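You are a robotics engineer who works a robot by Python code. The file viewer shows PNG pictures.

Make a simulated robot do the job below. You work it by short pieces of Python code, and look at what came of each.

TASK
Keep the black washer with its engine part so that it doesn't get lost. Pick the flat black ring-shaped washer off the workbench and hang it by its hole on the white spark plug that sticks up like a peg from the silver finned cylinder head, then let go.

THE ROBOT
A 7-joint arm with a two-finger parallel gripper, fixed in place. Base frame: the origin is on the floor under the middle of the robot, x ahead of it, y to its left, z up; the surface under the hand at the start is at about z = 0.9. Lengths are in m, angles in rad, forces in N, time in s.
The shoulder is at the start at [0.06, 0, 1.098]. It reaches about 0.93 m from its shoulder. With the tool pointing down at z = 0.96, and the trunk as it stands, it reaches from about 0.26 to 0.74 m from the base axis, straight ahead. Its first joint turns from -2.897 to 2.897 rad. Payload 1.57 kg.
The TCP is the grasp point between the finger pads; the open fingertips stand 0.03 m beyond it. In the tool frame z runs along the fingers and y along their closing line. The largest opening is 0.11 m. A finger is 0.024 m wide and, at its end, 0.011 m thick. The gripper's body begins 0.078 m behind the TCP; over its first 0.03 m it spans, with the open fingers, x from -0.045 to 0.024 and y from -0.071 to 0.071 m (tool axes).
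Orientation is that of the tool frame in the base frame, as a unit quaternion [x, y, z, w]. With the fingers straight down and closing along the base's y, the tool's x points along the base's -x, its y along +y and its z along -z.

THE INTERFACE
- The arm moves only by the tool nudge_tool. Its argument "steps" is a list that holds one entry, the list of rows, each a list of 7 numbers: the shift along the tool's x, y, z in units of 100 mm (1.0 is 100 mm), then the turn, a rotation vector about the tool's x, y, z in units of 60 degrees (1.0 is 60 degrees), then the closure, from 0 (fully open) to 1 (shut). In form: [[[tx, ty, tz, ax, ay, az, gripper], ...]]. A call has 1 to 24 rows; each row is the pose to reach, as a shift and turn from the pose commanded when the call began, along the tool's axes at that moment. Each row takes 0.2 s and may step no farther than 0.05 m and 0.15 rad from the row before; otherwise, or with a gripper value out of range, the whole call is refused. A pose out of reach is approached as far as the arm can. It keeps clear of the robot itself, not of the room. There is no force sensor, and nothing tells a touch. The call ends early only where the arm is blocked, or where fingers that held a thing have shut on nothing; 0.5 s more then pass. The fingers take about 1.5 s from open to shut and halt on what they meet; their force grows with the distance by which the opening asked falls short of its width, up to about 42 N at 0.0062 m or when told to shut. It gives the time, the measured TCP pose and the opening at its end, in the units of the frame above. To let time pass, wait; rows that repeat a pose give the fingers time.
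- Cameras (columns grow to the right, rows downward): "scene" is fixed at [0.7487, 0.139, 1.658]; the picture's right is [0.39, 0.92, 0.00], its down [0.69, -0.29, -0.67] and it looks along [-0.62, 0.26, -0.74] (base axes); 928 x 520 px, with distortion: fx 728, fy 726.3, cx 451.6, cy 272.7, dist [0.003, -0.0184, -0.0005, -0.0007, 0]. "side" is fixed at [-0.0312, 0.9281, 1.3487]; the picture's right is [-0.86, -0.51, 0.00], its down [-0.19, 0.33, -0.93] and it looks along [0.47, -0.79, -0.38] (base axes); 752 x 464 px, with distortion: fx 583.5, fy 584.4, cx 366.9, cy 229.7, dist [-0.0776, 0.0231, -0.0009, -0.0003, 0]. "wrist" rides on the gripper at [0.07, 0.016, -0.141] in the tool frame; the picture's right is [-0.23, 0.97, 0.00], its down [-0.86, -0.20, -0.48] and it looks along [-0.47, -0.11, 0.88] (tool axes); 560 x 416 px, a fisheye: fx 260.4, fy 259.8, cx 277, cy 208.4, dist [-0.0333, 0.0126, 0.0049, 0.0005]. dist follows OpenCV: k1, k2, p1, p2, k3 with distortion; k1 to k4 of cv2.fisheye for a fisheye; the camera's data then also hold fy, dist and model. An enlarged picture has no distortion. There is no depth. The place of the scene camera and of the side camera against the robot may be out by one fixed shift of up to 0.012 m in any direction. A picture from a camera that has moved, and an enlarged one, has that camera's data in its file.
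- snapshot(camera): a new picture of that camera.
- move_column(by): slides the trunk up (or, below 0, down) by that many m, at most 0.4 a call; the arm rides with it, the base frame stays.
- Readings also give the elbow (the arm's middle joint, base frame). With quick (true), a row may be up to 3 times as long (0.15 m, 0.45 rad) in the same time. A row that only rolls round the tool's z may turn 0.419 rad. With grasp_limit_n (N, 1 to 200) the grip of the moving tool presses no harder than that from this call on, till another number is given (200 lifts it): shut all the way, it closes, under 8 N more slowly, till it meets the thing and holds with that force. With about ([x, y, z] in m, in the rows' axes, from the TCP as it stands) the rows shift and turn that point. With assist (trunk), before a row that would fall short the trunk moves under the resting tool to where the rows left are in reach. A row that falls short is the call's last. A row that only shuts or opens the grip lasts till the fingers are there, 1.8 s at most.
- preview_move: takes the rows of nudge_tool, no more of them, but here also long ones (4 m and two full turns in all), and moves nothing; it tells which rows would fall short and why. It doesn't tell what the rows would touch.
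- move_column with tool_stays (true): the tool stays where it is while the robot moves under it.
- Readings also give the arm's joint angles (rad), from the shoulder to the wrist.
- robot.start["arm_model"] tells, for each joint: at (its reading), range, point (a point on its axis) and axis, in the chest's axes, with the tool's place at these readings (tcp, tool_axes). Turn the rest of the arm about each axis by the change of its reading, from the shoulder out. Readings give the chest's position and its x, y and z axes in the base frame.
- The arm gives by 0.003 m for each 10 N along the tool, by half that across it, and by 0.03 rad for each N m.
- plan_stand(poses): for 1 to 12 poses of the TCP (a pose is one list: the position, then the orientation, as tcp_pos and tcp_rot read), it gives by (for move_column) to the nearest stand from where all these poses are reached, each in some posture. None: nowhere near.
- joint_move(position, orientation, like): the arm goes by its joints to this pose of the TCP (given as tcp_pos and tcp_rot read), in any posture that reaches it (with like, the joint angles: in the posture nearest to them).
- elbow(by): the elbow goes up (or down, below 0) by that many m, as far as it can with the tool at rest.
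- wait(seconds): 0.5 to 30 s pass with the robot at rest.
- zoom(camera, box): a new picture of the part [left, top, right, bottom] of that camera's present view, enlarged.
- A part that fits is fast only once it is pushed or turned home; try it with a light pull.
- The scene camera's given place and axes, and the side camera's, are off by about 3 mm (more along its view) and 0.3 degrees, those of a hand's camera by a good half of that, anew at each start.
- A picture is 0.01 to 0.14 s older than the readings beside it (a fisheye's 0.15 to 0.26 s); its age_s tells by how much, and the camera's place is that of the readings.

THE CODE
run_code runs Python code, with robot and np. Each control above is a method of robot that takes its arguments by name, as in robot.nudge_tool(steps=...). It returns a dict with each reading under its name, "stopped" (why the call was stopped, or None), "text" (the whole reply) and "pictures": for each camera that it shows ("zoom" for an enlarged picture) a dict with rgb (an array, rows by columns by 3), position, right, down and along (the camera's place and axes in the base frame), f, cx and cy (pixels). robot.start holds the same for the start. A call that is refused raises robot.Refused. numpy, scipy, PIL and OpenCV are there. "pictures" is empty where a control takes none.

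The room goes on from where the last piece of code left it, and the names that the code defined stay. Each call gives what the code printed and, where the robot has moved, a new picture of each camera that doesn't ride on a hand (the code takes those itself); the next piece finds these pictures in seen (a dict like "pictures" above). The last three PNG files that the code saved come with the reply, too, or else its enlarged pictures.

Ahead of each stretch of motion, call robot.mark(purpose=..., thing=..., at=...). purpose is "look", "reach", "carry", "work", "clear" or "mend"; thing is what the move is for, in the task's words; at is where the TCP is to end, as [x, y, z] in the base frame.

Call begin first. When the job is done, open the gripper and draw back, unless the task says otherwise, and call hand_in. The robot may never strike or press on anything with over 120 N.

Request:
begin()

```text
The code runs in /workdir/runs/start0.
clock: 0.0
tcp_pos: [0.3669, 0.0861, 1.2273]
tcp_rot: [0.0, 1.0, 0.001, 0.0]
opening: 0.11
joint angles: [-0.278, -0.295, 0.04, 1.756, 0.002, 1.641, 0.278]
elbow: [0.0125, -0.0133, 1.4094]
trunk travel left (down, up): [-0.505, 0.085]
chest position: [-0.0004, -0.0001, 1.0978]
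chest axes: [[1.0, 0.0, 0.0], [0.0, 1.0, -0.0001], [0.0, 0.0001, 1.0]]
at 0 s; pictures: scene, side
```

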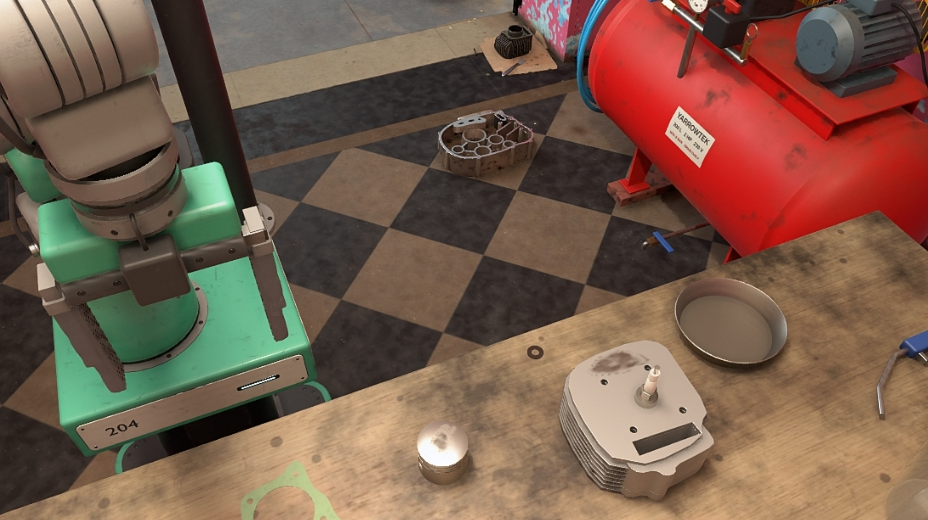

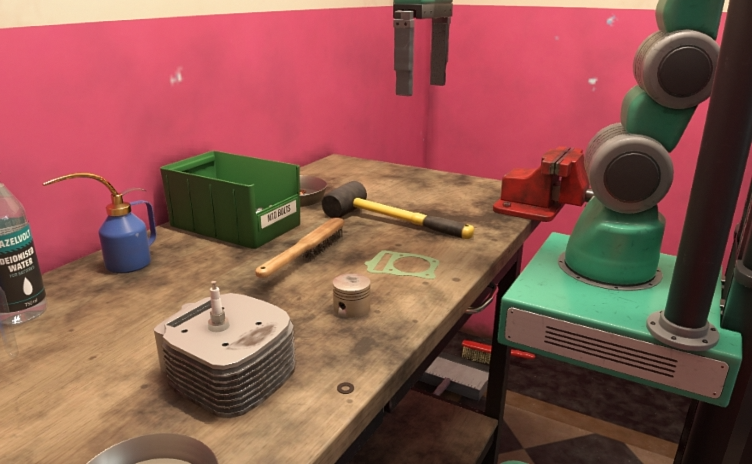

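```python
from PIL import Image
import cv2
print(robot.start.keys())
print(robot.start['arm_model'])
for k,v in robot.start['pictures'].items():
    print(k,{a:b for a,b in v.items() if a!='rgb'})
Z={}
def zoom(cam,box,name):
    r=robot.zoom(camera=cam,box=box)
    p=r['pictures']['zoom']
    Z[name]=p
    Image.fromarray(p['rgb']).save(name+'.png')
    print(name,p['rgb'].shape,{a:b for a,b in p.items() if a!='rgb'})
    return p
zoom('scene',[505,330,565,375],'sw')
zoom('side',[315,365,375,410],'dw')
r=robot.snapshot(camera='wrist'); p=r['pictures']['wrist']; Image.fromarray(p['rgb']).save('w0.png'); W0=p
print({a:b for a,b in p.items() if a!='rgb'})
```

```text
dict_keys(['stopped', 'text', 'clock', 'tcp_pos', 'tcp_rot', 'opening', 'joint angles', 'elbow', 'trunk travel left (down, up)', 'chest position', 'chest axes', 'pictures', 'arm_model'])
{'at': [-0.27803, -0.29496, 0.04049, 1.75615, 0.00105, 1.63991, 0.27698], 'range': [[-2.86234, 2.86234], [-1.46608, 2.05949], [-0.45379, 1.65806], [0.03491, 2.56563], [-1.46608, 1.46608], [-2.00713, 2.00713], [-3.00197, 3.00197]], 'point': [[0.06, -0.0001, -0.164], [0.06, -0.0001, 0.0001], [0.0163, -0.0126, 0.1497], [0.013, -0.0135, 0.3104], [0.2915, 0.066, 0.3677], [0.3657, 0.0871, 0.373], [0.3657, 0.0871, 0.303]], 'axis': [[0.0, 0.0001, -1.0], [-0.2745, 0.9616, 0.0001], [-0.2745, 0.9616, 0.0001], [-0.2745, 0.9616, 0.0001], [0.0664, 0.019, -0.9976], [-0.2734, 0.9619, 0.0001], [0.0, 0.0001, -1.0]], 'slides': [False, False, False, False, False, False, False], 'tcp': [0.3657, 0.0871, 0.13], 'tool_axes': [[-1.0, -0.0001, 0.0], [-0.0001, 1.0, 0.0001], [0.0, 0.0001, -1.0]]}
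scene {'position': array([0.7487, 0.139 , 1.658 ]), 'right': array([0.3899, 0.9209, 0.    ]), 'down': array([ 0.6852, -0.2901, -0.6681]), 'along': array([-0.6152,  0.2605, -0.7441]), 'f': 728.0, 'cx': 451.6, 'cy': 272.7, 'fy': 726.3, 'dist': array([ 0.003 , -0.0184, -0.0005, -0.0007,  0.    ]), 'model': 'radial', 'age_s': 0.045}
wrist {'position': array([0.2976, 0.1032, 1.3699]), 'right': array([ 2.264e-01,  9.741e-01, -8.000e-04]), 'down': array([ 0.8554, -0.1984,  0.4785]), 'along': array([ 0.4659, -0.109 , -0.8781]), 'f': 260.4, 'cx': 277.0, 'cy': 208.4, 'fy': 259.8, 'dist': array([-0.0333,  0.0126,  0.0049,  0.0005]), 'model': 'fisheye', 'age_s': 0.207}
side {'position': array([-0.0312,  0.9281,  1.3487]), 'right': array([-0.8589, -0.5121,  0.    ]), 'down': array([-0.1944,  0.3261, -0.9251]), 'along': array([ 0.4737, -0.7946, -0.3797]), 'f': 583.5, 'cx': 366.9, 'cy': 229.7, 'fy': 584.4, 'dist': array([-0.0776,  0.0231, -0.0009, -0.0003,  0.    ]), 'model': 'radial', 'age_s': 0.056}
sw (518, 928, 3) {'position': array([0.7487, 0.139 , 1.658 ]), 'right': array([0.3899, 0.9209, 0.    ]), 'down': array([ 0.6852, -0.2901, -0.6681]), 'along': array([-0.6152,  0.2605, -0.7441]), 'f': 8356.3, 'cx': -493.9, 'cy': -659.1, 'age_s': 0.045}
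dw (459, 752, 3) {'position': array([-0.0312,  0.9281,  1.3487]), 'right': array([-0.8589, -0.5121,  0.    ]), 'down': array([-0.1944,  0.3261, -0.9251]), 'along': array([ 0.4737, -0.7946, -0.3797]), 'f': 5839.5, 'cx': 596.8, 'cy': -1358.6, 'age_s': 0.056}
{'position': array([0.2976, 0.1032, 1.3699]), 'right': array([ 2.264e-01,  9.741e-01, -8.000e-04]), 'down': array([ 0.8554, -0.1984,  0.4785]), 'along': array([ 0.4659, -0.109 , -0.8781]), 'f': 260.4, 'cx': 277.0, 'cy': 208.4, 'fy': 259.8, 'dist': array([-0.0333,  0.0126,  0.0049,  0.0005]), 'model': 'fisheye', 'age_s': 0.207}
at 0 s; pictures: sw.png, dw.png, w0.png
```

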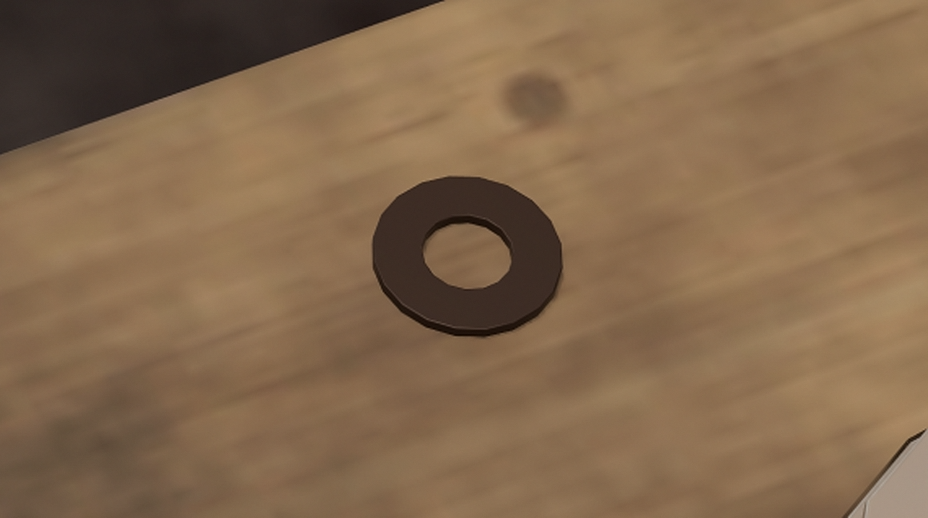

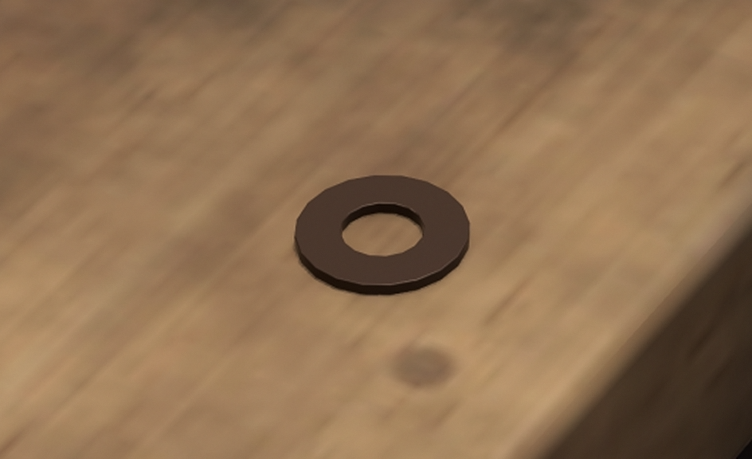

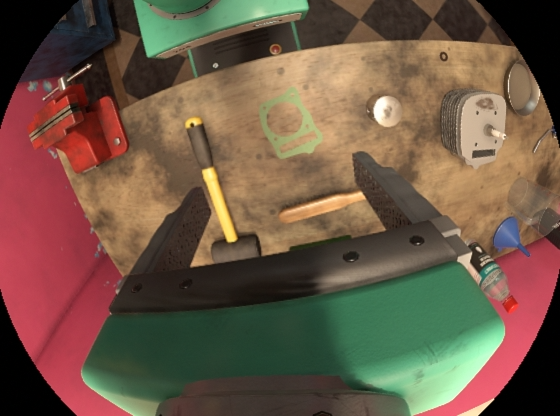

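```python
zoom('scene',[610,355,690,415],'sp')
zoom('side',[180,272,255,337],'dp')
zoom('scene',[520,320,760,510],'sh')
```

```text
sp (518, 928, 3) {'position': array([0.7487, 0.139 , 1.658 ]), 'right': array([0.3899, 0.9209, 0.    ]), 'down': array([ 0.6852, -0.2901, -0.6681]), 'along': array([-0.6152,  0.2605, -0.7441]), 'f': 6258.4, 'cx': -1242.7, 'cy': -709.3, 'age_s': 0.045}
dp (459, 752, 3) {'position': array([-0.0312,  0.9281,  1.3487]), 'right': array([-0.8589, -0.5121,  0.    ]), 'down': array([-0.1944,  0.3261, -0.9251]), 'along': array([ 0.4737, -0.7946, -0.3797]), 'f': 4059.6, 'cx': 1423.4, 'cy': -295.3, 'age_s': 0.056}
sh (518, 928, 3) {'position': array([0.7487, 0.139 , 1.658 ]), 'right': array([0.3899, 0.9209, 0.    ]), 'down': array([ 0.6852, -0.2901, -0.6681]), 'along': array([-0.6152,  0.2605, -0.7441]), 'f': 1977.4, 'cx': -48.6, 'cy': -129.0, 'age_s': 0.045}
at 0 s; pictures: sp.png, dp.png, sh.png
```

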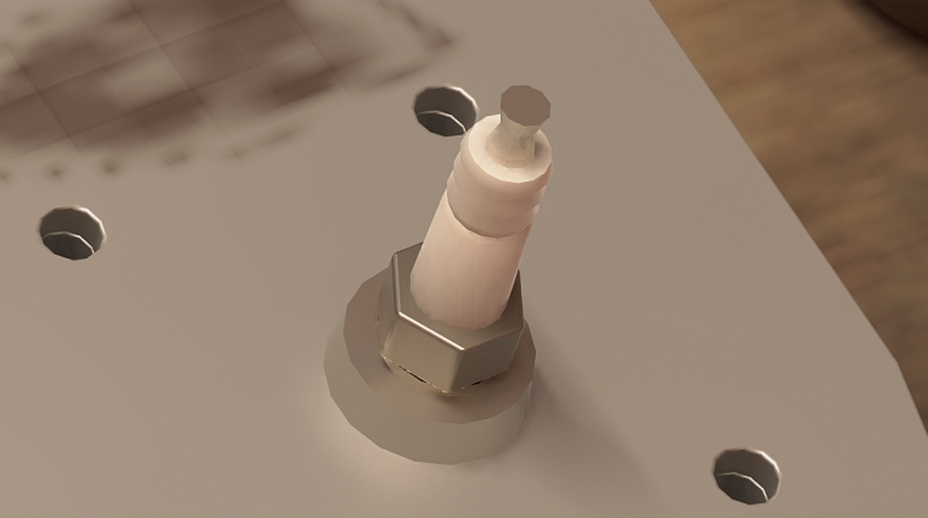

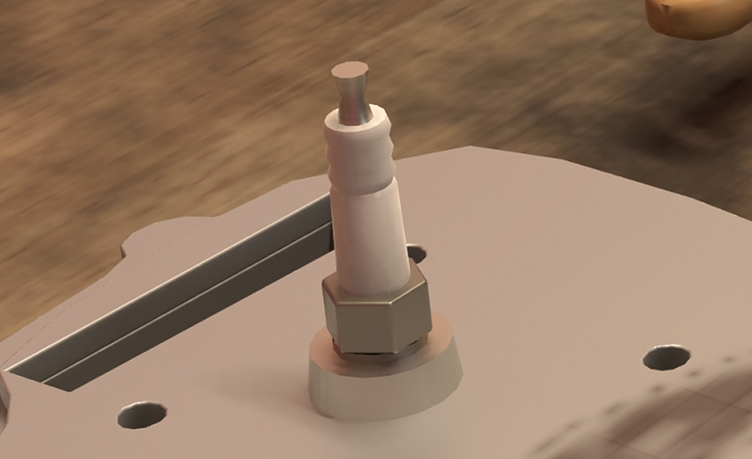

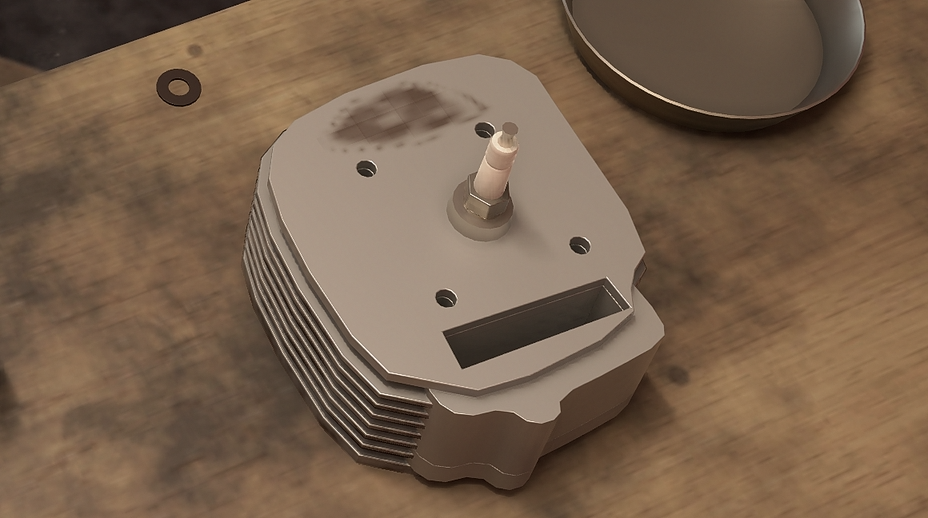

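```python
def ray(p,u,v):
    if p.get('model')=='fisheye':
        K=np.array([[p['f'],0,p['cx']],[0,p['fy'],p['cy']],[0,0,1]])
        x,y=cv2.fisheye.undistortPoints(np.array([[[u,v]]],float),K,np.array(p['dist']))[0,0]
    elif p.get('model')=='radial':
        K=np.array([[p['f'],0,p['cx']],[0,p['fy'],p['cy']],[0,0,1]])
        x,y=cv2.undistortPoints(np.array([[[u,v]]],float),K,np.array(p['dist']))[0,0]
    else:
        x=(u-p['cx'])/p['f']; y=(v-p['cy'])/p.get('fy',p['f'])
    d=p['right']*x+p['down']*y+p['along']
    return np.array(p['position']),d/np.linalg.norm(d)
def tri(*rs):
    A=np.zeros((3,3));b=np.zeros(3)
    for o,d in rs:
        M=np.eye(3)-np.outer(d,d);A+=M;b+=M@o
    X=np.linalg.solve(A,b)
    return X,[np.linalg.norm(np.cross(X-o,d)) for o,d in rs]
def proj(p,X):
    X=np.atleast_2d(X)-p['position']
    c=np.stack([X@p['right'],X@p['down'],X@p['along']],1)
    if p.get('model')=='fisheye':
        K=np.array([[p['f'],0,p['cx']],[0,p['fy'],p['cy']],[0,0,1]])
        return cv2.fisheye.projectPoints(c[None],np.zeros(3),np.zeros(3),K,np.array(p['dist']))[0][0]
    if p.get('model')=='radial':
        K=np.array([[p['f'],0,p['cx']],[0,p['fy'],p['cy']],[0,0,1]])
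        return cv2.projectPoints(c,np.zeros(3),np.zeros(3),K,np.array(p['dist']))[0][:,0]
    return np.stack([p['cx']+p['f']*c[:,0]/c[:,2],p['cy']+p.get('fy',p['f'])*c[:,1]/c[:,2]],1)
def dep(p,X): return (X-p['position'])@p['along']
np.set_printoptions(precision=4,suppress=True)
Wc,e=tri(ray(Z['sw'],467.5,252.5),ray(Z['dw'],382.5,229.5));print('washer',Wc,e)
print('OD',191*dep(Z['sw'],Wc)/Z['sw']['f'],175*dep(Z['dw'],Wc)/Z['dw']['f'],'ID',89*dep(Z['sw'],Wc)/Z['sw']['f'],82*dep(Z['dw'],Wc)/Z['dw']['f'])
print('knot',tri(ray(Z['sw'],536,99),ray(Z['dw'],422,366)))
Pt,e=tri(ray(Z['sp'],525.5,105),ray(Z['dp'],350,69.5));print('tip',Pt,e)
ks=dep(Z['sp'],Pt)/Z['sp']['f'];kd=dep(Z['dp'],Pt)/Z['dp']['f']
print('tipD',50*ks,37*kd,'cer',92*ks,66*kd, 'base',100*ks,73*kd)
print('cer top',tri(ray(Z['sp'],510,148),ray(Z['dp'],356,117)))
print('cer bot',tri(ray(Z['sp'],459,288),ray(Z['dp'],374,281)))
for a,b in [((446,110),(667,357)),((72,233),(667,357)),((746,476),(142,415)),((446,110),(142,415))]:
    print(a,b,tri(ray(Z['sp'],*a),ray(Z['dp'],*b)))
```

```text
washer [0.2891 0.4464 0.904 ] [np.float64(0.0027010768081856236), np.float64(0.0027010768081857563)]
OD 0.021116844357638487 0.02107637665151447 ID 0.00983978611429228 0.00987578791670964
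knot (array([0.2724, 0.4638, 0.9027]), [np.float64(0.002697350627243453), np.float64(0.002697350627243446)])
tip [0.4352 0.5005 1.0337] [np.float64(0.001693360599040588), np.float64(0.0016933605990404532)]
tipD 0.006004542651334665 0.006200093825567662 cer 0.011048358478455783 0.01105962682398556 base 0.01200908530266933 0.012232617547741605
cer top (array([0.4352, 0.5004, 1.0247]), [np.float64(0.001760320827197662), np.float64(0.0017603208271977503)])
cer bot (array([0.4349, 0.5008, 0.9933]), [np.float64(0.0017786339497784286), np.float64(0.0017786339497783206)])
(446, 110) (667, 357) (array([0.3948, 0.5028, 0.9894]), [np.float64(0.021833438715914744), np.float64(0.02183343871591476)])
(72, 233) (667, 357) (array([0.3984, 0.4701, 0.9733]), [np.float64(0.0021830748714423763), np.float64(0.0021830748714423078)])
(746, 476) (142, 415) (array([0.4632, 0.5296, 0.9731]), [np.float64(0.0016605533170212063), np.float64(0.0016605533170212046)])
(446, 110) (142, 415) (array([0.4238, 0.5334, 0.99  ]), [np.float64(0.020350069293026483), np.float64(0.020350069293026393)])
at 0 s; pictures: none, as the robot has not moved
```

```python
zoom('side',[380,30,465,105],'df')
zoom('scene',[70,330,160,400],'sf1')
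zoom('scene',[235,280,325,350],'sf2')
```

```text
df (459, 752, 3) {'position': array([-0.0312,  0.9281,  1.3487]), 'right': array([-0.8589, -0.5121,  0.    ]), 'down': array([-0.1944,  0.3261, -0.9251]), 'along': array([ 0.4737, -0.7946, -0.3797]), 'f': 3497.1, 'cx': 39.3, 'cy': 1207.2, 'age_s': 0.056}
sf1 (518, 928, 3) {'position': array([0.7487, 0.139 , 1.658 ]), 'right': array([0.3899, 0.9209, 0.    ]), 'down': array([ 0.6852, -0.2901, -0.6681]), 'along': array([-0.6152,  0.2605, -0.7441]), 'f': 5371.9, 'cx': 2946.7, 'cy': -424.3, 'age_s': 0.045}
sf2 (518, 928, 3) {'position': array([0.7487, 0.139 , 1.658 ]), 'right': array([0.3899, 0.9209, 0.    ]), 'down': array([ 0.6852, -0.2901, -0.6681]), 'along': array([-0.6152,  0.2605, -0.7441]), 'f': 5378.5, 'cx': 1731.0, 'cy': -54.1, 'age_s': 0.045}
at 0 s; pictures: df.png, sf1.png, sf2.png
```

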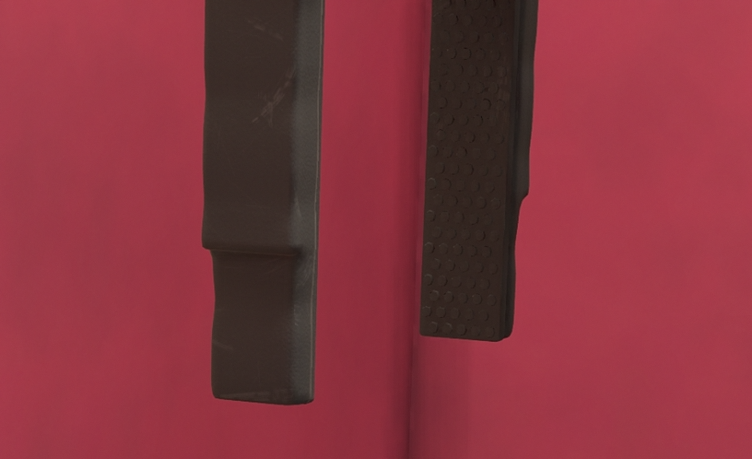

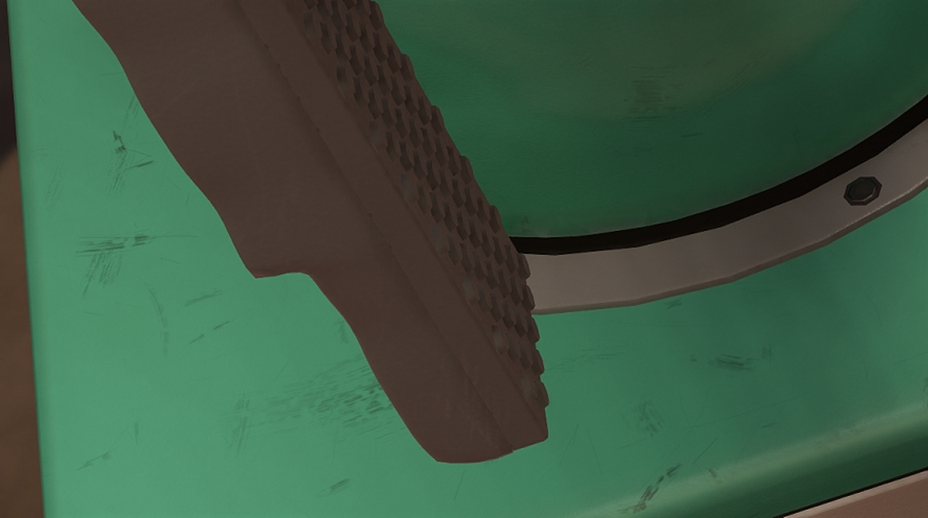

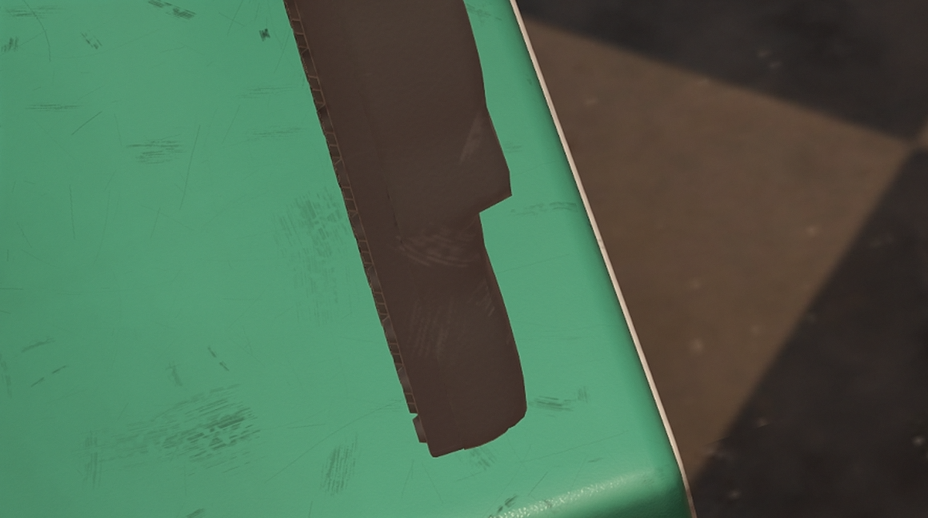

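```python
from scipy.spatial.transform import Rotation as R, Slerp
S=robot.start
P0=np.array(S['tcp_pos']);R0=R.from_quat(S['tcp_rot'])
def corners(P,Rr,op):
    out={}
    for sy in(-1,1):
        for sx in(-1,1):
            for t in(0,0.011):
                out[(sy,sx,t)]=P+Rr.apply([sx*0.012,sy*(op/2+t),0.03])
    return out
for k,X in corners(P0,R0,0.11).items():
    print(k,X,proj(Z['df'],X)[0],proj(Z['sf1' if k[0]<0 else 'sf2'],X)[0])
print(dep(Z['df'],P0)/Z['df']['f'],dep(Z['sf1'],P0)/Z['sf1']['f'])
zoom('wrist',[424,40,464,72],'ww')
zoom('wrist',[465,105,525,155],'wp')
for n,X in(('ww',Wc),('wp',Pt)): print(proj(Z[n],X))
```

```text
(-1, -1, 0) [0.3789 0.0312 1.1972] [427.5811 365.8169] [534.6845 425.2678]
(-1, -1, 0.011) [0.3789 0.0202 1.1972] [444.3316 360.5643] [421.0706 461.6786]
(-1, 1, 0) [0.3549 0.0312 1.1972] [507.845  372.8994] [508.3766 244.1686]
(-1, 1, 0.011) [0.3549 0.0202 1.1972] [524.0634 367.5203] [397.6542 278.6784]
(1, -1, 0) [0.3789 0.1412 1.1974] [241.695  424.1062] [391.0975 451.9734]
(1, -1, 0.011) [0.3789 0.1522 1.1974] [221.046  430.5812] [492.7315 419.4019]
(1, 1, 0) [0.3549 0.1412 1.1974] [327.6297 432.67  ] [338.9307 288.1618]
(1, 1, 0.011) [0.3549 0.1522 1.1974] [307.5842 439.3184] [438.267  257.2009]
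0.00025842233564953823 0.00010081847763361194
ww (560, 560, 3) {'position': array([0.2976, 0.1032, 1.3699]), 'right': array([ 0.2264,  0.9741, -0.0008]), 'down': array([ 0.8554, -0.1984,  0.4785]), 'along': array([ 0.4659, -0.109 , -0.8781]), 'f': 1453.0, 'cx': -1057.7, 'cy': 1501.6, 'age_s': 0.207}
wp (560, 560, 3) {'position': array([0.2976, 0.1032, 1.3699]), 'right': array([ 0.2264,  0.9741, -0.0008]), 'down': array([ 0.8554, -0.1984,  0.4785]), 'along': array([ 0.4659, -0.109 , -0.8781]), 'f': 822.6, 'cx': -754.1, 'cy': 661.8, 'age_s': 0.207}
[[257.3358 322.7153]]
[[335.2694 344.1488]]
at 0 s; pictures: ww.png, wp.png
```

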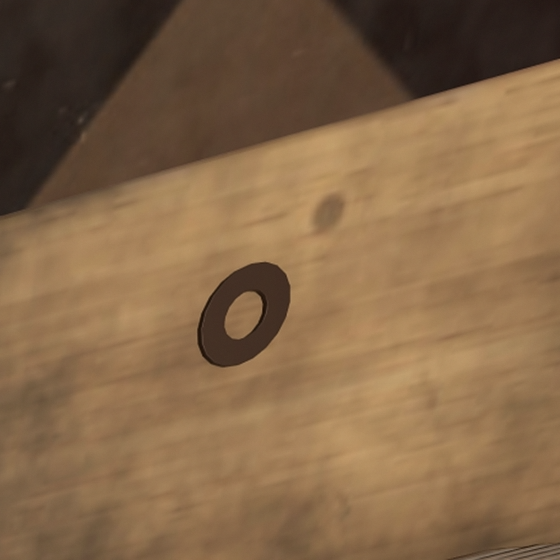

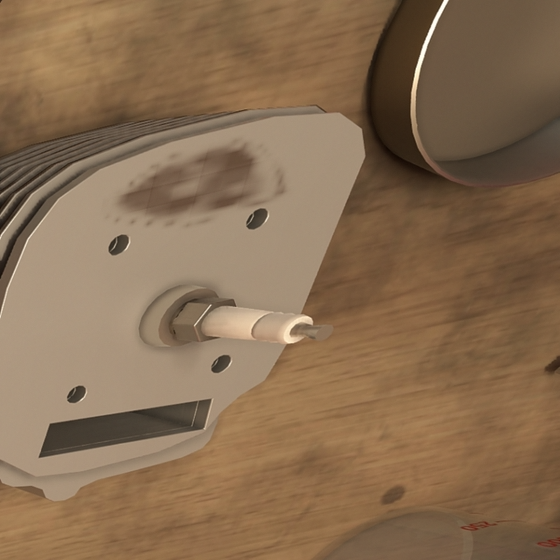

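```python
from scipy.optimize import least_squares
# observations: (camera name, picture dict, point id or ('tool',P,R,local), uv, sigma px)
OBS=[]
def add(cam,pic,pt,uv,s=1.5): OBS.append((cam,{k:v for k,v in Z[pic].items() if k!='rgb'},pt,np.array(uv,float),s))
add('scene','sw','W',(467.5,252.5));add('side','dw','W',(382.5,229.5));add('wrist','ww','W',(245.5,314),1)
add('scene','sw','K',(536,99),3);add('side','dw','K',(422,366),3);add('wrist','ww','K',(329,212),2)
add('scene','sp','T',(525.5,105));add('side','dp','T',(350,69.5));add('wrist','wp','T',(324,332.5),1)
add('scene','sp','H1',(72,233));add('side','dp','H1',(667,357));add('wrist','wp','H1',(119.5,244.5),1)
add('scene','sp','H2',(746,476));add('side','dp','H2',(142,415));add('wrist','wp','H2',(221,364),1)
add('scene','sp','H3',(446,110));add('wrist','wp','H3',(257.5,218.5),1)
def fc(P,Rr,op,sy,sx): return ('F',P,Rr,op,sy,sx)
add('side','df',fc(P0,R0,.11,-1,-1),(420,335),2)
add('side','df',fc(P0,R0,.11,-1,1),(499,341.5),2)
add('side','df',fc(P0,R0,.11,1,1),(314.5,401),3)
add('scene','sf1',fc(P0,R0,.11,-1,-1),(549,439),4)
add('scene','sf2',fc(P0,R0,.11,1,-1),(432,458),4)
def adj(p,cam,x):
    i={'scene':0,'side':6,'wrist':12}[cam]
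    q=dict(p)
    A=np.stack([p['right'],p['down'],p['along']],1)
    A2=A@R.from_rotvec(x[i+3:i+6]).as_matrix()
    q['position']=p['position']+A@x[i:i+3]+(x[18:21] if cam!='wrist' else 0)
    q['right'],q['down'],q['along']=A2.T
    return q
def BA(init):
    names=list(init)
    x0=np.concatenate([np.zeros(24)]+[init[n] for n in names])
    sg=np.array([.002,.002,.004,.004,.004,.004]*2+[.0012,.0012,.002,.0025,.0025,.0025]+[.006]*3+[.0005,.001,.0005])
    def res(x,show=False):
        r=[x[:24]/sg]
        for cam,p,pt,uv,s in OBS:
            if isinstance(pt,str):
                j=24+3*names.index(pt);X=x[j:j+3]
            else:
                _,P,Rr,op,sy,sx=pt
                X=P+Rr.apply([sx*(.012+x[21]),sy*(op/2+x[22]),.03+x[23]])
            e=proj(adj(p,cam,x),X)[0]-uv
            if show: print(cam,pt if isinstance(pt,str) else pt[3:],e)
            r.append(e/s)
        return np.concatenate(r)
    o=least_squares(res,x0,x_scale=0.001)
    res(o.x,True)
    C=np.linalg.inv(o.jac.T@o.jac);sd=np.sqrt(np.diag(C))
    print(o.x[:24].reshape(-1,3))
    pts={n:o.x[24+3*i:27+3*i] for i,n in enumerate(names)}
    for i,n in enumerate(names): print(n,pts[n],sd[24+3*i:27+3*i])
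    return o.x,pts
PTS={'W':Wc,'K':Wc,'T':Pt,'H1':Pt,'H2':Pt,'H3':Pt}
XC,PTS=BA(PTS)
cmdP=P0.copy();cmdR=R0
def rows_for(poses):
    return [[*(cmdR.inv().apply(P-cmdP)/0.1),*((cmdR.inv()*Rr).as_rotvec()/np.radians(60)),float(g)] for P,Rr,g in poses]
def tolist(rows): return [[[float(a) for a in r] for r in rows]]
RG=R.from_euler('z',-45,degrees=True)*R.from_quat([0,1,0,0])
def ease(t): return t*t*(3-2*t)
hov=np.array([*PTS['W'][:2],PTS['W'][2]+0.03+0.03])
N=16;poses=[]
c1=hov+[0.0,-0.03,0.17]
sl=Slerp([0,1],R.concatenate([cmdR,RG]))
for i in range(1,N+1):
    s=ease(i/N)
    poses.append(((1-s)**2*cmdP+2*s*(1-s)*c1+s*s*hov,sl(min(1,s*1.05)),0.66*min(1,s*1.2)))
print(np.linalg.norm(np.diff([cmdP]+[p[0] for p in poses],axis=0),axis=1))
print(robot.preview_move(steps=tolist(rows_for(poses)))['text'])
print(robot.plan_stand(poses=[[*map(float,hov-[0,0,.032]),*map(float,RG.as_quat())],[*map(float,PTS['T']+[0,0,.06]),*map(float,RG.as_quat())]])['text'])
```

```text
scene W [0.0234 0.1379]
side W [-0.2701 -0.1308]
wrist W [-0.1298 -0.3211]
scene K [ 0.2116 -0.0584]
side K [0.3631 0.0168]
wrist K [0.0285 0.1969]
scene T [0.0572 0.1476]
side T [0.2132 0.0297]
wrist T [0.1328 0.0121]
scene H1 [-0.2641 -0.6345]
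side H1 [-0.7738  0.0788]
wrist H1 [-0.4938  0.1517]
scene H2 [0.2246 0.0393]
side H2 [0.492 0.146]
wrist H2 [0.1293 0.2426]
scene H3 [-0.1103  0.2173]
wrist H3 [ 0.1967 -0.0756]
side (0.11, -1, -1) [-0.0711  0.0208]
side (0.11, -1, 1) [0.5111 0.0631]
side (0.11, 1, 1) [ 0.3799 -0.0924]
scene (0.11, -1, -1) [0.542  0.0109]
scene (0.11, 1, -1) [-0.9994  0.046 ]
[[-0.0009 -0.0009  0.0004]
 [ 0.0027 -0.0015 -0.0004]
 [-0.0008  0.0009  0.002 ]
 [-0.0021 -0.      0.0029]
 [-0.0008 -0.0005 -0.0011]
 [ 0.0012 -0.0004 -0.0014]
 [-0.0026 -0.002  -0.0045]
 [-0.0001  0.0009 -0.    ]]
W [0.2842 0.4457 0.8999] [0.001  0.0015 0.0015]
K [0.2675 0.4631 0.8986] [0.0011 0.0016 0.0016]
T [0.4295 0.5    1.029 ] [0.0011 0.0017 0.0013]
H1 [0.393  0.4695 0.9688] [0.001  0.0016 0.0014]
H2 [0.4576 0.5289 0.9687] [0.0012 0.0018 0.0015]
H3 [0.3955 0.525  0.9685] [0.0011 0.0018 0.0016]
[0.0079 0.022  0.033  0.0409 0.0455 0.0474 0.0468 0.0444 0.0407 0.0364
 0.0319 0.0272 0.0224 0.017  0.0109 0.0039]
every row is in reach
by: None
at 0 s; pictures: scene, side
```

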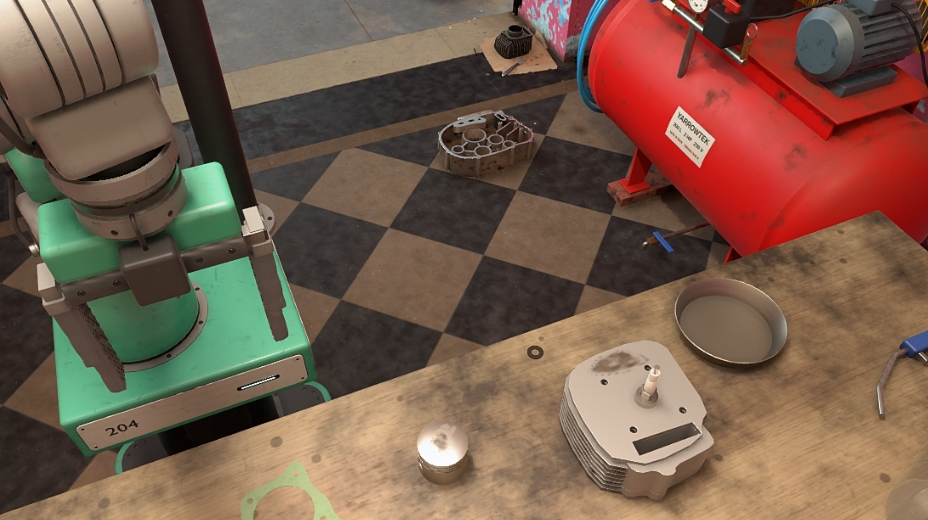

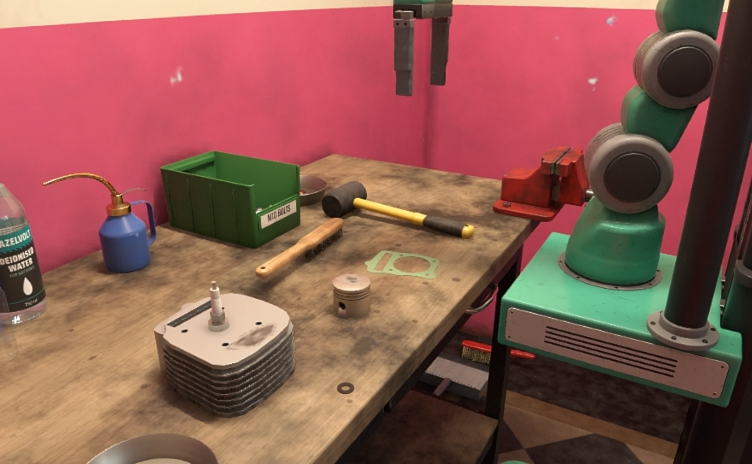

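```python
T=PTS['T']
for nm,P in (('grasp',hov-[0,0,.032]),('plug+.06',T+[0,0,.06]),('plug+.04',T+[0,0,.04]),('plug+.02',T+[0,0,.02])):
    print(nm,P,robot.plan_stand(poses=[[*map(float,P),*map(float,RG.as_quat())]])['text'])
    print('   ',robot.preview_move(steps=tolist(rows_for(poses+[(P,RG,.66)])))['text'])
print(RG.as_quat())
```

```text
grasp [0.2842 0.4457 0.9279] by: 0.0
    every row is in reach
plug+.06 [0.4295 0.5    1.089 ] by: None
    every row is in reach
plug+.04 [0.4295 0.5    1.069 ] by: None
    every row is in reach
plug+.02 [0.4295 0.5    1.049 ] by: 0.0
    every row is in reach
[0.3827 0.9239 0.     0.    ]
at 0 s; pictures: scene, side
```

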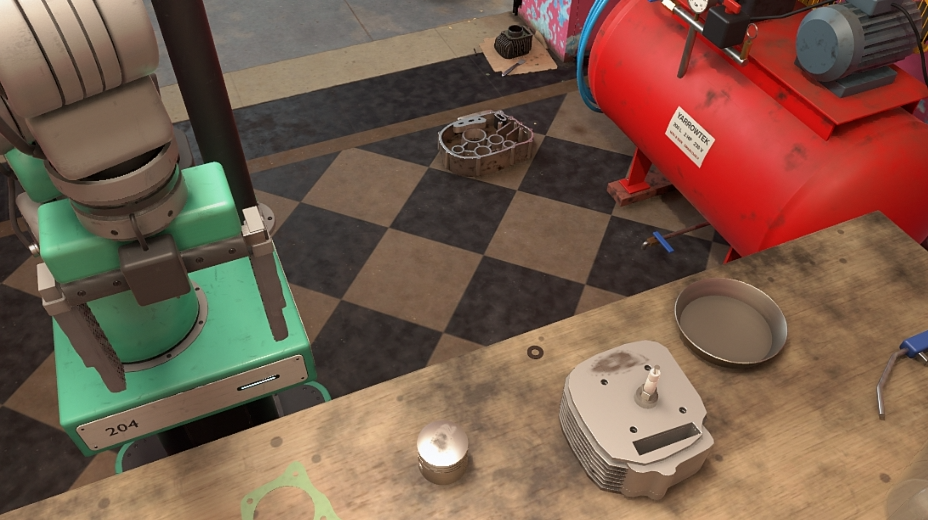

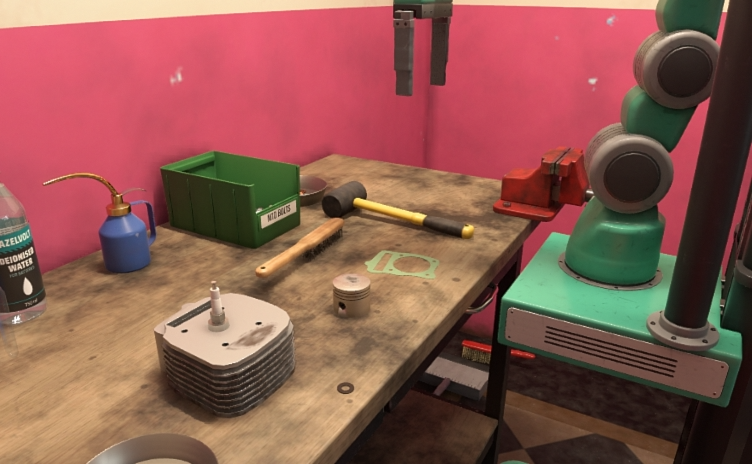

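```python
def go(poses,**kw):
    global cmdP,cmdR,last
    r=robot.nudge_tool(steps=tolist(rows_for(poses)),**kw)
    cmdP,cmdR=np.array(poses[-1][0]),poses[-1][1]
    last=r
    print(r['text']);print('stopped',r['stopped'],'cmd',cmdP,'err',np.array(r['tcp_pos'])-cmdP,(R.from_quat(r['tcp_rot'])*cmdR.inv()).as_rotvec())
    return r
robot.mark(purpose='reach',thing='black washer',at=[float(hov[0]),float(hov[1]),float(hov[2]-0.032)])
r=go(poses)
P1=np.array(r['tcp_pos']);R1=R.from_quat(r['tcp_rot']);op1=r['opening']
def zoomat(cam,X,hw,hh,name):
    p=robot.snapshot(camera=cam)['pictures'][cam]
    u,v=proj(adj(p,cam,XC),X)[0]
    return zoom(cam,[int(u-hw),int(v-hh),int(u+hw),int(v+hh)],name)
M=PTS['W']+[0,0,.018]
zoomat('scene',M,60,35,'s1');zoomat('side',M,55,35,'d1');zoomat('wrist',M,55,55,'w1')
```

```text
clock: 3.6
tcp_pos: [0.2834, 0.4465, 0.959]
tcp_rot: [0.383, 0.924, -0.002, 0.0]
opening: 0.0376
joint angles: [-1.108, 0.29, 0.3, 1.518, 0.003, 1.033, 1.89]
elbow: [0.1322, 0.1461, 1.3593]
joints allow a turn about the tool's z of: [1.047, -4.887]
trunk travel left (down, up): [-0.505, 0.085]
chest position: [-0.0008, 0.0006, 1.102]
chest axes: [[1.0, 0.0, 0.0], [0.0, 1.0, -0.0002], [0.0, 0.0002, 1.0]]
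stopped None cmd [0.2842 0.4457 0.9599] err [-0.0008  0.0008 -0.0009] [-0.0037  0.0015 -0.0005]
s1 (518, 928, 3) {'position': array([0.7487, 0.139 , 1.658 ]), 'right': array([0.3899, 0.9209, 0.    ]), 'down': array([ 0.6852, -0.2901, -0.6681]), 'along': array([-0.6152,  0.2605, -0.7441]), 'f': 5371.9, 'cx': -159.3, 'cy': -261.2, 'age_s': 0.045}
d1 (459, 752, 3) {'position': array([-0.0312,  0.9281,  1.3487]), 'right': array([-0.8589, -0.5121,  0.    ]), 'down': array([-0.1944,  0.3261, -0.9251]), 'along': array([ 0.4737, -0.7946, -0.3797]), 'f': 3762.0, 'cx': 518.5, 'cy': -712.7, 'age_s': 0.055}
w1 (560, 560, 3) {'position': array([0.247 , 0.5068, 1.1014]), 'right': array([ 0.8492,  0.5281, -0.0001]), 'down': array([ 0.4633, -0.7451,  0.4798]), 'along': array([ 0.2533, -0.4076, -0.8773]), 'f': 1249.6, 'cx': 279.8, 'cy': 447.6, 'age_s': 0.207}
at 4 s; pictures: scene, side, s1.png, d1.png, w1.png
```

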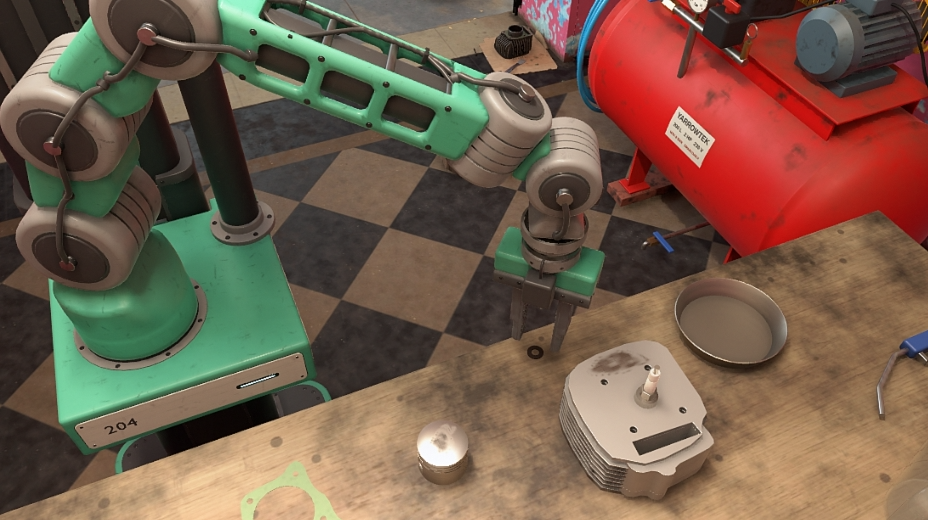

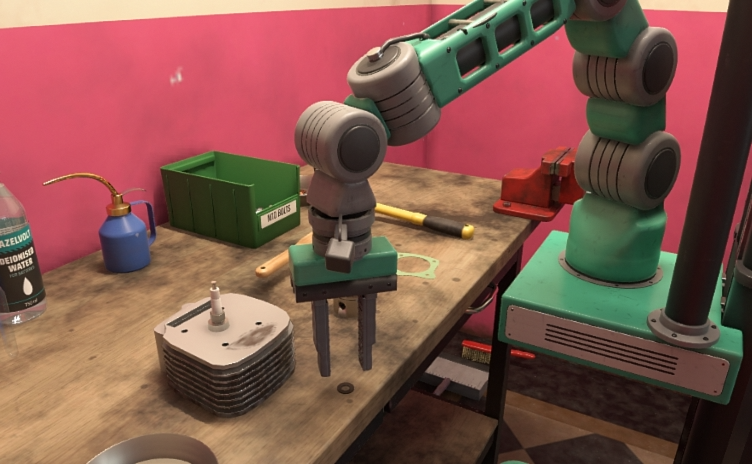

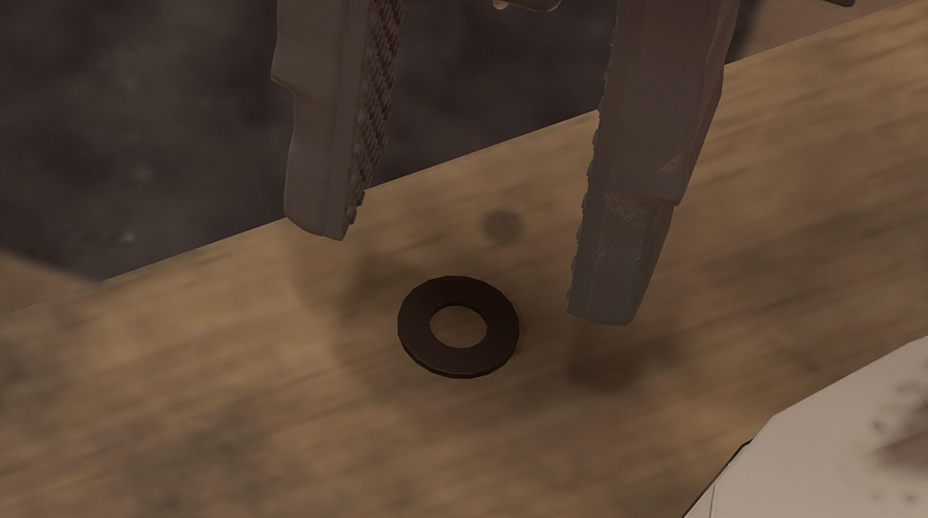

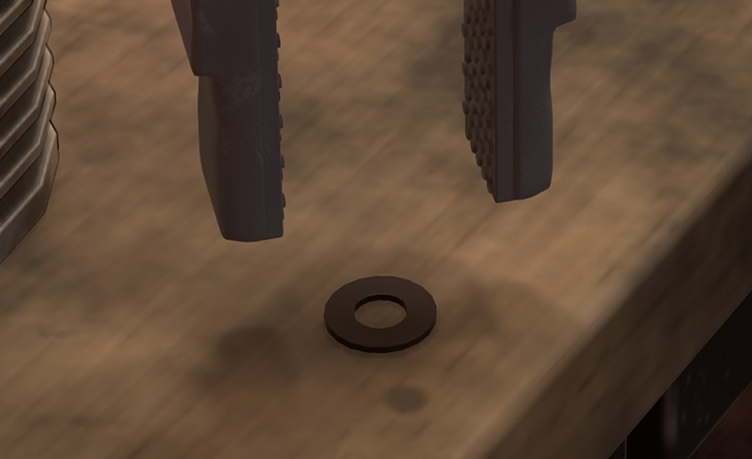

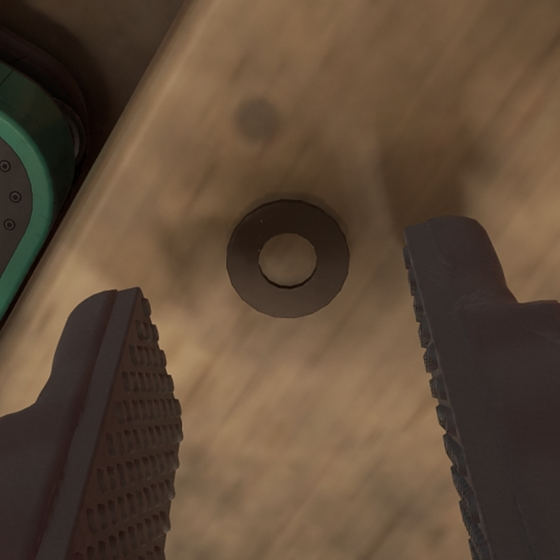

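```python
add('scene','s1',fc(P1,R1,op1,-1,-1),(342,240.5),2)
add('scene','s1',fc(P1,R1,op1,1,-1),(566,313),2)
add('side','d1',fc(P1,R1,op1,1,1),(283.5,236),2)
add('side','d1',fc(P1,R1,op1,-1,1),(496,202.5),2)
add('wrist','w1',fc(P1,R1,op1,-1,1),(140,287),2)
add('wrist','w1',fc(P1,R1,op1,1,1),(404,227.5),2)
add('wrist','w1','W',(288,259.5),1);add('wrist','w1','K',(257,118),2)
XC,PTS=BA(PTS)
print('washer in tool',R1.inv().apply(PTS['W']-P1))
zoomat('wrist',PTS['T']-[0,0,.03],50,50,'w1p')
Image.fromarray(robot.snapshot(camera='wrist')['pictures']['wrist']['rgb']).save('w1full.png')
```

```text
scene W [0.5136 0.1486]
side W [-0.3313  0.2832]
wrist W [0.2598 0.2768]
scene K [ 0.7389 -0.2046]
side K [0.1997 0.7362]
wrist K [0.3361 0.4453]
scene T [0.1034 0.1326]
side T [ 0.1773 -0.0417]
wrist T [ 0.0597 -0.078 ]
scene H1 [-0.3067 -0.5342]
side H1 [-0.6142  0.1593]
wrist H1 [-0.3015  0.2714]
scene H2 [0.2516 0.2978]
side H2 [ 0.3125 -0.1588]
wrist H2 [ 0.0991 -0.375 ]
scene H3 [-0.132   0.2595]
wrist H3 [ 0.2355 -0.0903]
side (0.11, -1, -1) [1.0267 0.0754]
side (0.11, -1, 1) [-0.5672  0.0462]
side (0.11, 1, 1) [-0.9255  0.0084]
scene (0.11, -1, -1) [1.0401 0.1263]
scene (0.11, 1, -1) [-0.9908  0.9066]
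scene (0.0376, -1, -1) [-1.457  -0.3898]
scene (0.0376, 1, -1) [-0.4305 -0.7085]
side (0.0376, 1, 1) [ 0.1157 -0.4828]
side (0.0376, -1, 1) [ 0.7782 -0.6729]
wrist (0.0376, -1, 1) [ 1.2695 -1.5382]
wrist (0.0376, 1, 1) [ 0.0246 -1.4473]
wrist W [-0.7957  0.2501]
wrist K [-0.5785  0.5857]
[[-0.0008 -0.0002  0.0002]
 [ 0.0052 -0.0008 -0.0004]
 [-0.0004  0.0006  0.0002]
 [-0.0031 -0.0005  0.0019]
 [-0.0026 -0.0026 -0.0024]
 [ 0.0009  0.0006  0.0032]
 [-0.0023 -0.0027 -0.0043]
 [-0.0005  0.0009 -0.0001]]
W [0.2832 0.4465 0.9003] [0.0002 0.0002 0.0006]
K [0.2665 0.4639 0.8991] [0.0003 0.0003 0.0007]
T [0.4289 0.5006 1.0292] [0.0003 0.0004 0.0007]
H1 [0.3923 0.4702 0.969 ] [0.0003 0.0003 0.0006]
H2 [0.4569 0.5297 0.9689] [0.0003 0.0004 0.0007]
H3 [0.3949 0.5257 0.969 ] [0.0004 0.0005 0.0009]
washer in tool [0.0002 0.0001 0.0587]
w1p (560, 560, 3) {'position': array([0.247 , 0.5068, 1.1014]), 'right': array([ 0.8492,  0.5281, -0.0001]), 'down': array([ 0.4633, -0.7451,  0.4798]), 'along': array([ 0.2533, -0.4076, -0.8773]), 'f': 527.8, 'cx': -374.7, 'cy': 79.3, 'age_s': 0.207}
at 4 s; pictures: w1p.png, w1full.png
```

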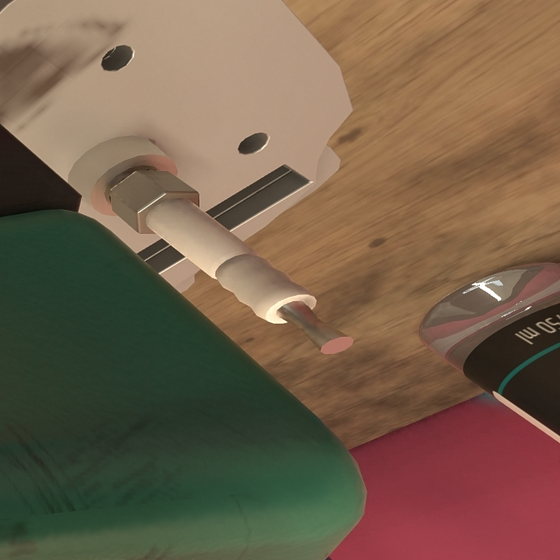

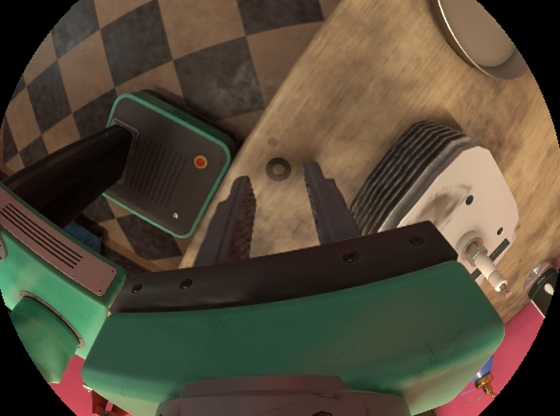

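```python
add('wrist','w1p','T',(337.5,345),1.5);add('wrist','w1p','H3',(118,58),1.5);add('wrist','w1p','H2',(253,143.5),1.5)
a=cmdP.copy();b=a+[-0.0002,0,-0.0298]
N=6
r=go([(a+(b-a)*ease(i/N),RG,0.66+0.06*ease(i/N)) for i in range(1,N+1)])
P2=np.array(r['tcp_pos']);R2=R.from_quat(r['tcp_rot']);op2=r['opening']
M=PTS['W']+[0,0,.003]
zoomat('scene',M,36,20,'s2');zoomat('side',M,32,20,'d2');zoomat('wrist',M,42,42,'w2')
```

```text
clock: 5.2
tcp_pos: [0.2829, 0.4458, 0.9302]
tcp_rot: [0.383, 0.924, -0.001, 0.001]
opening: 0.0317
joint angles: [-1.108, 0.321, 0.328, 1.524, 0.003, 0.97, 1.89]
elbow: [0.1369, 0.1561, 1.3507]
joints allow a turn about the tool's z of: [1.047, -4.887]
trunk travel left (down, up): [-0.509, 0.081]
chest position: [-0.0008, 0.0006, 1.1021]
chest axes: [[1.0, 0.0, 0.0], [0.0, 1.0, -0.0002], [0.0, 0.0002, 1.0]]
stopped None cmd [0.284  0.4457 0.9301] err [-0.0011  0.0001  0.0001] [-0.0026 -0.0011 -0.0005]
s2 (518, 928, 3) {'position': array([0.7487, 0.139 , 1.658 ]), 'right': array([0.3899, 0.9209, 0.    ]), 'down': array([ 0.6852, -0.2901, -0.6681]), 'along': array([-0.6152,  0.2605, -0.7441]), 'f': 9378.0, 'cx': -610.3, 'cy': -739.1, 'age_s': 0.094}
d2 (459, 752, 3) {'position': array([-0.0312,  0.9281,  1.3487]), 'right': array([-0.8589, -0.5121,  0.    ]), 'down': array([-0.1944,  0.3261, -0.9251]), 'along': array([ 0.4737, -0.7946, -0.3797]), 'f': 6575.5, 'cx': 624.6, 'cy': -1529.9, 'age_s': 0.039}
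w2 (560, 560, 3) {'position': array([0.2453, 0.5075, 1.0711]), 'right': array([ 0.8496,  0.5274, -0.0014]), 'down': array([ 0.4633, -0.745 ,  0.4799]), 'along': array([ 0.2522, -0.4084, -0.8773]), 'f': 1682.7, 'cx': 259.4, 'cy': 424.5, 'age_s': 0.224}
at 5 s; pictures: scene, side, s2.png, d2.png, w2.png
```

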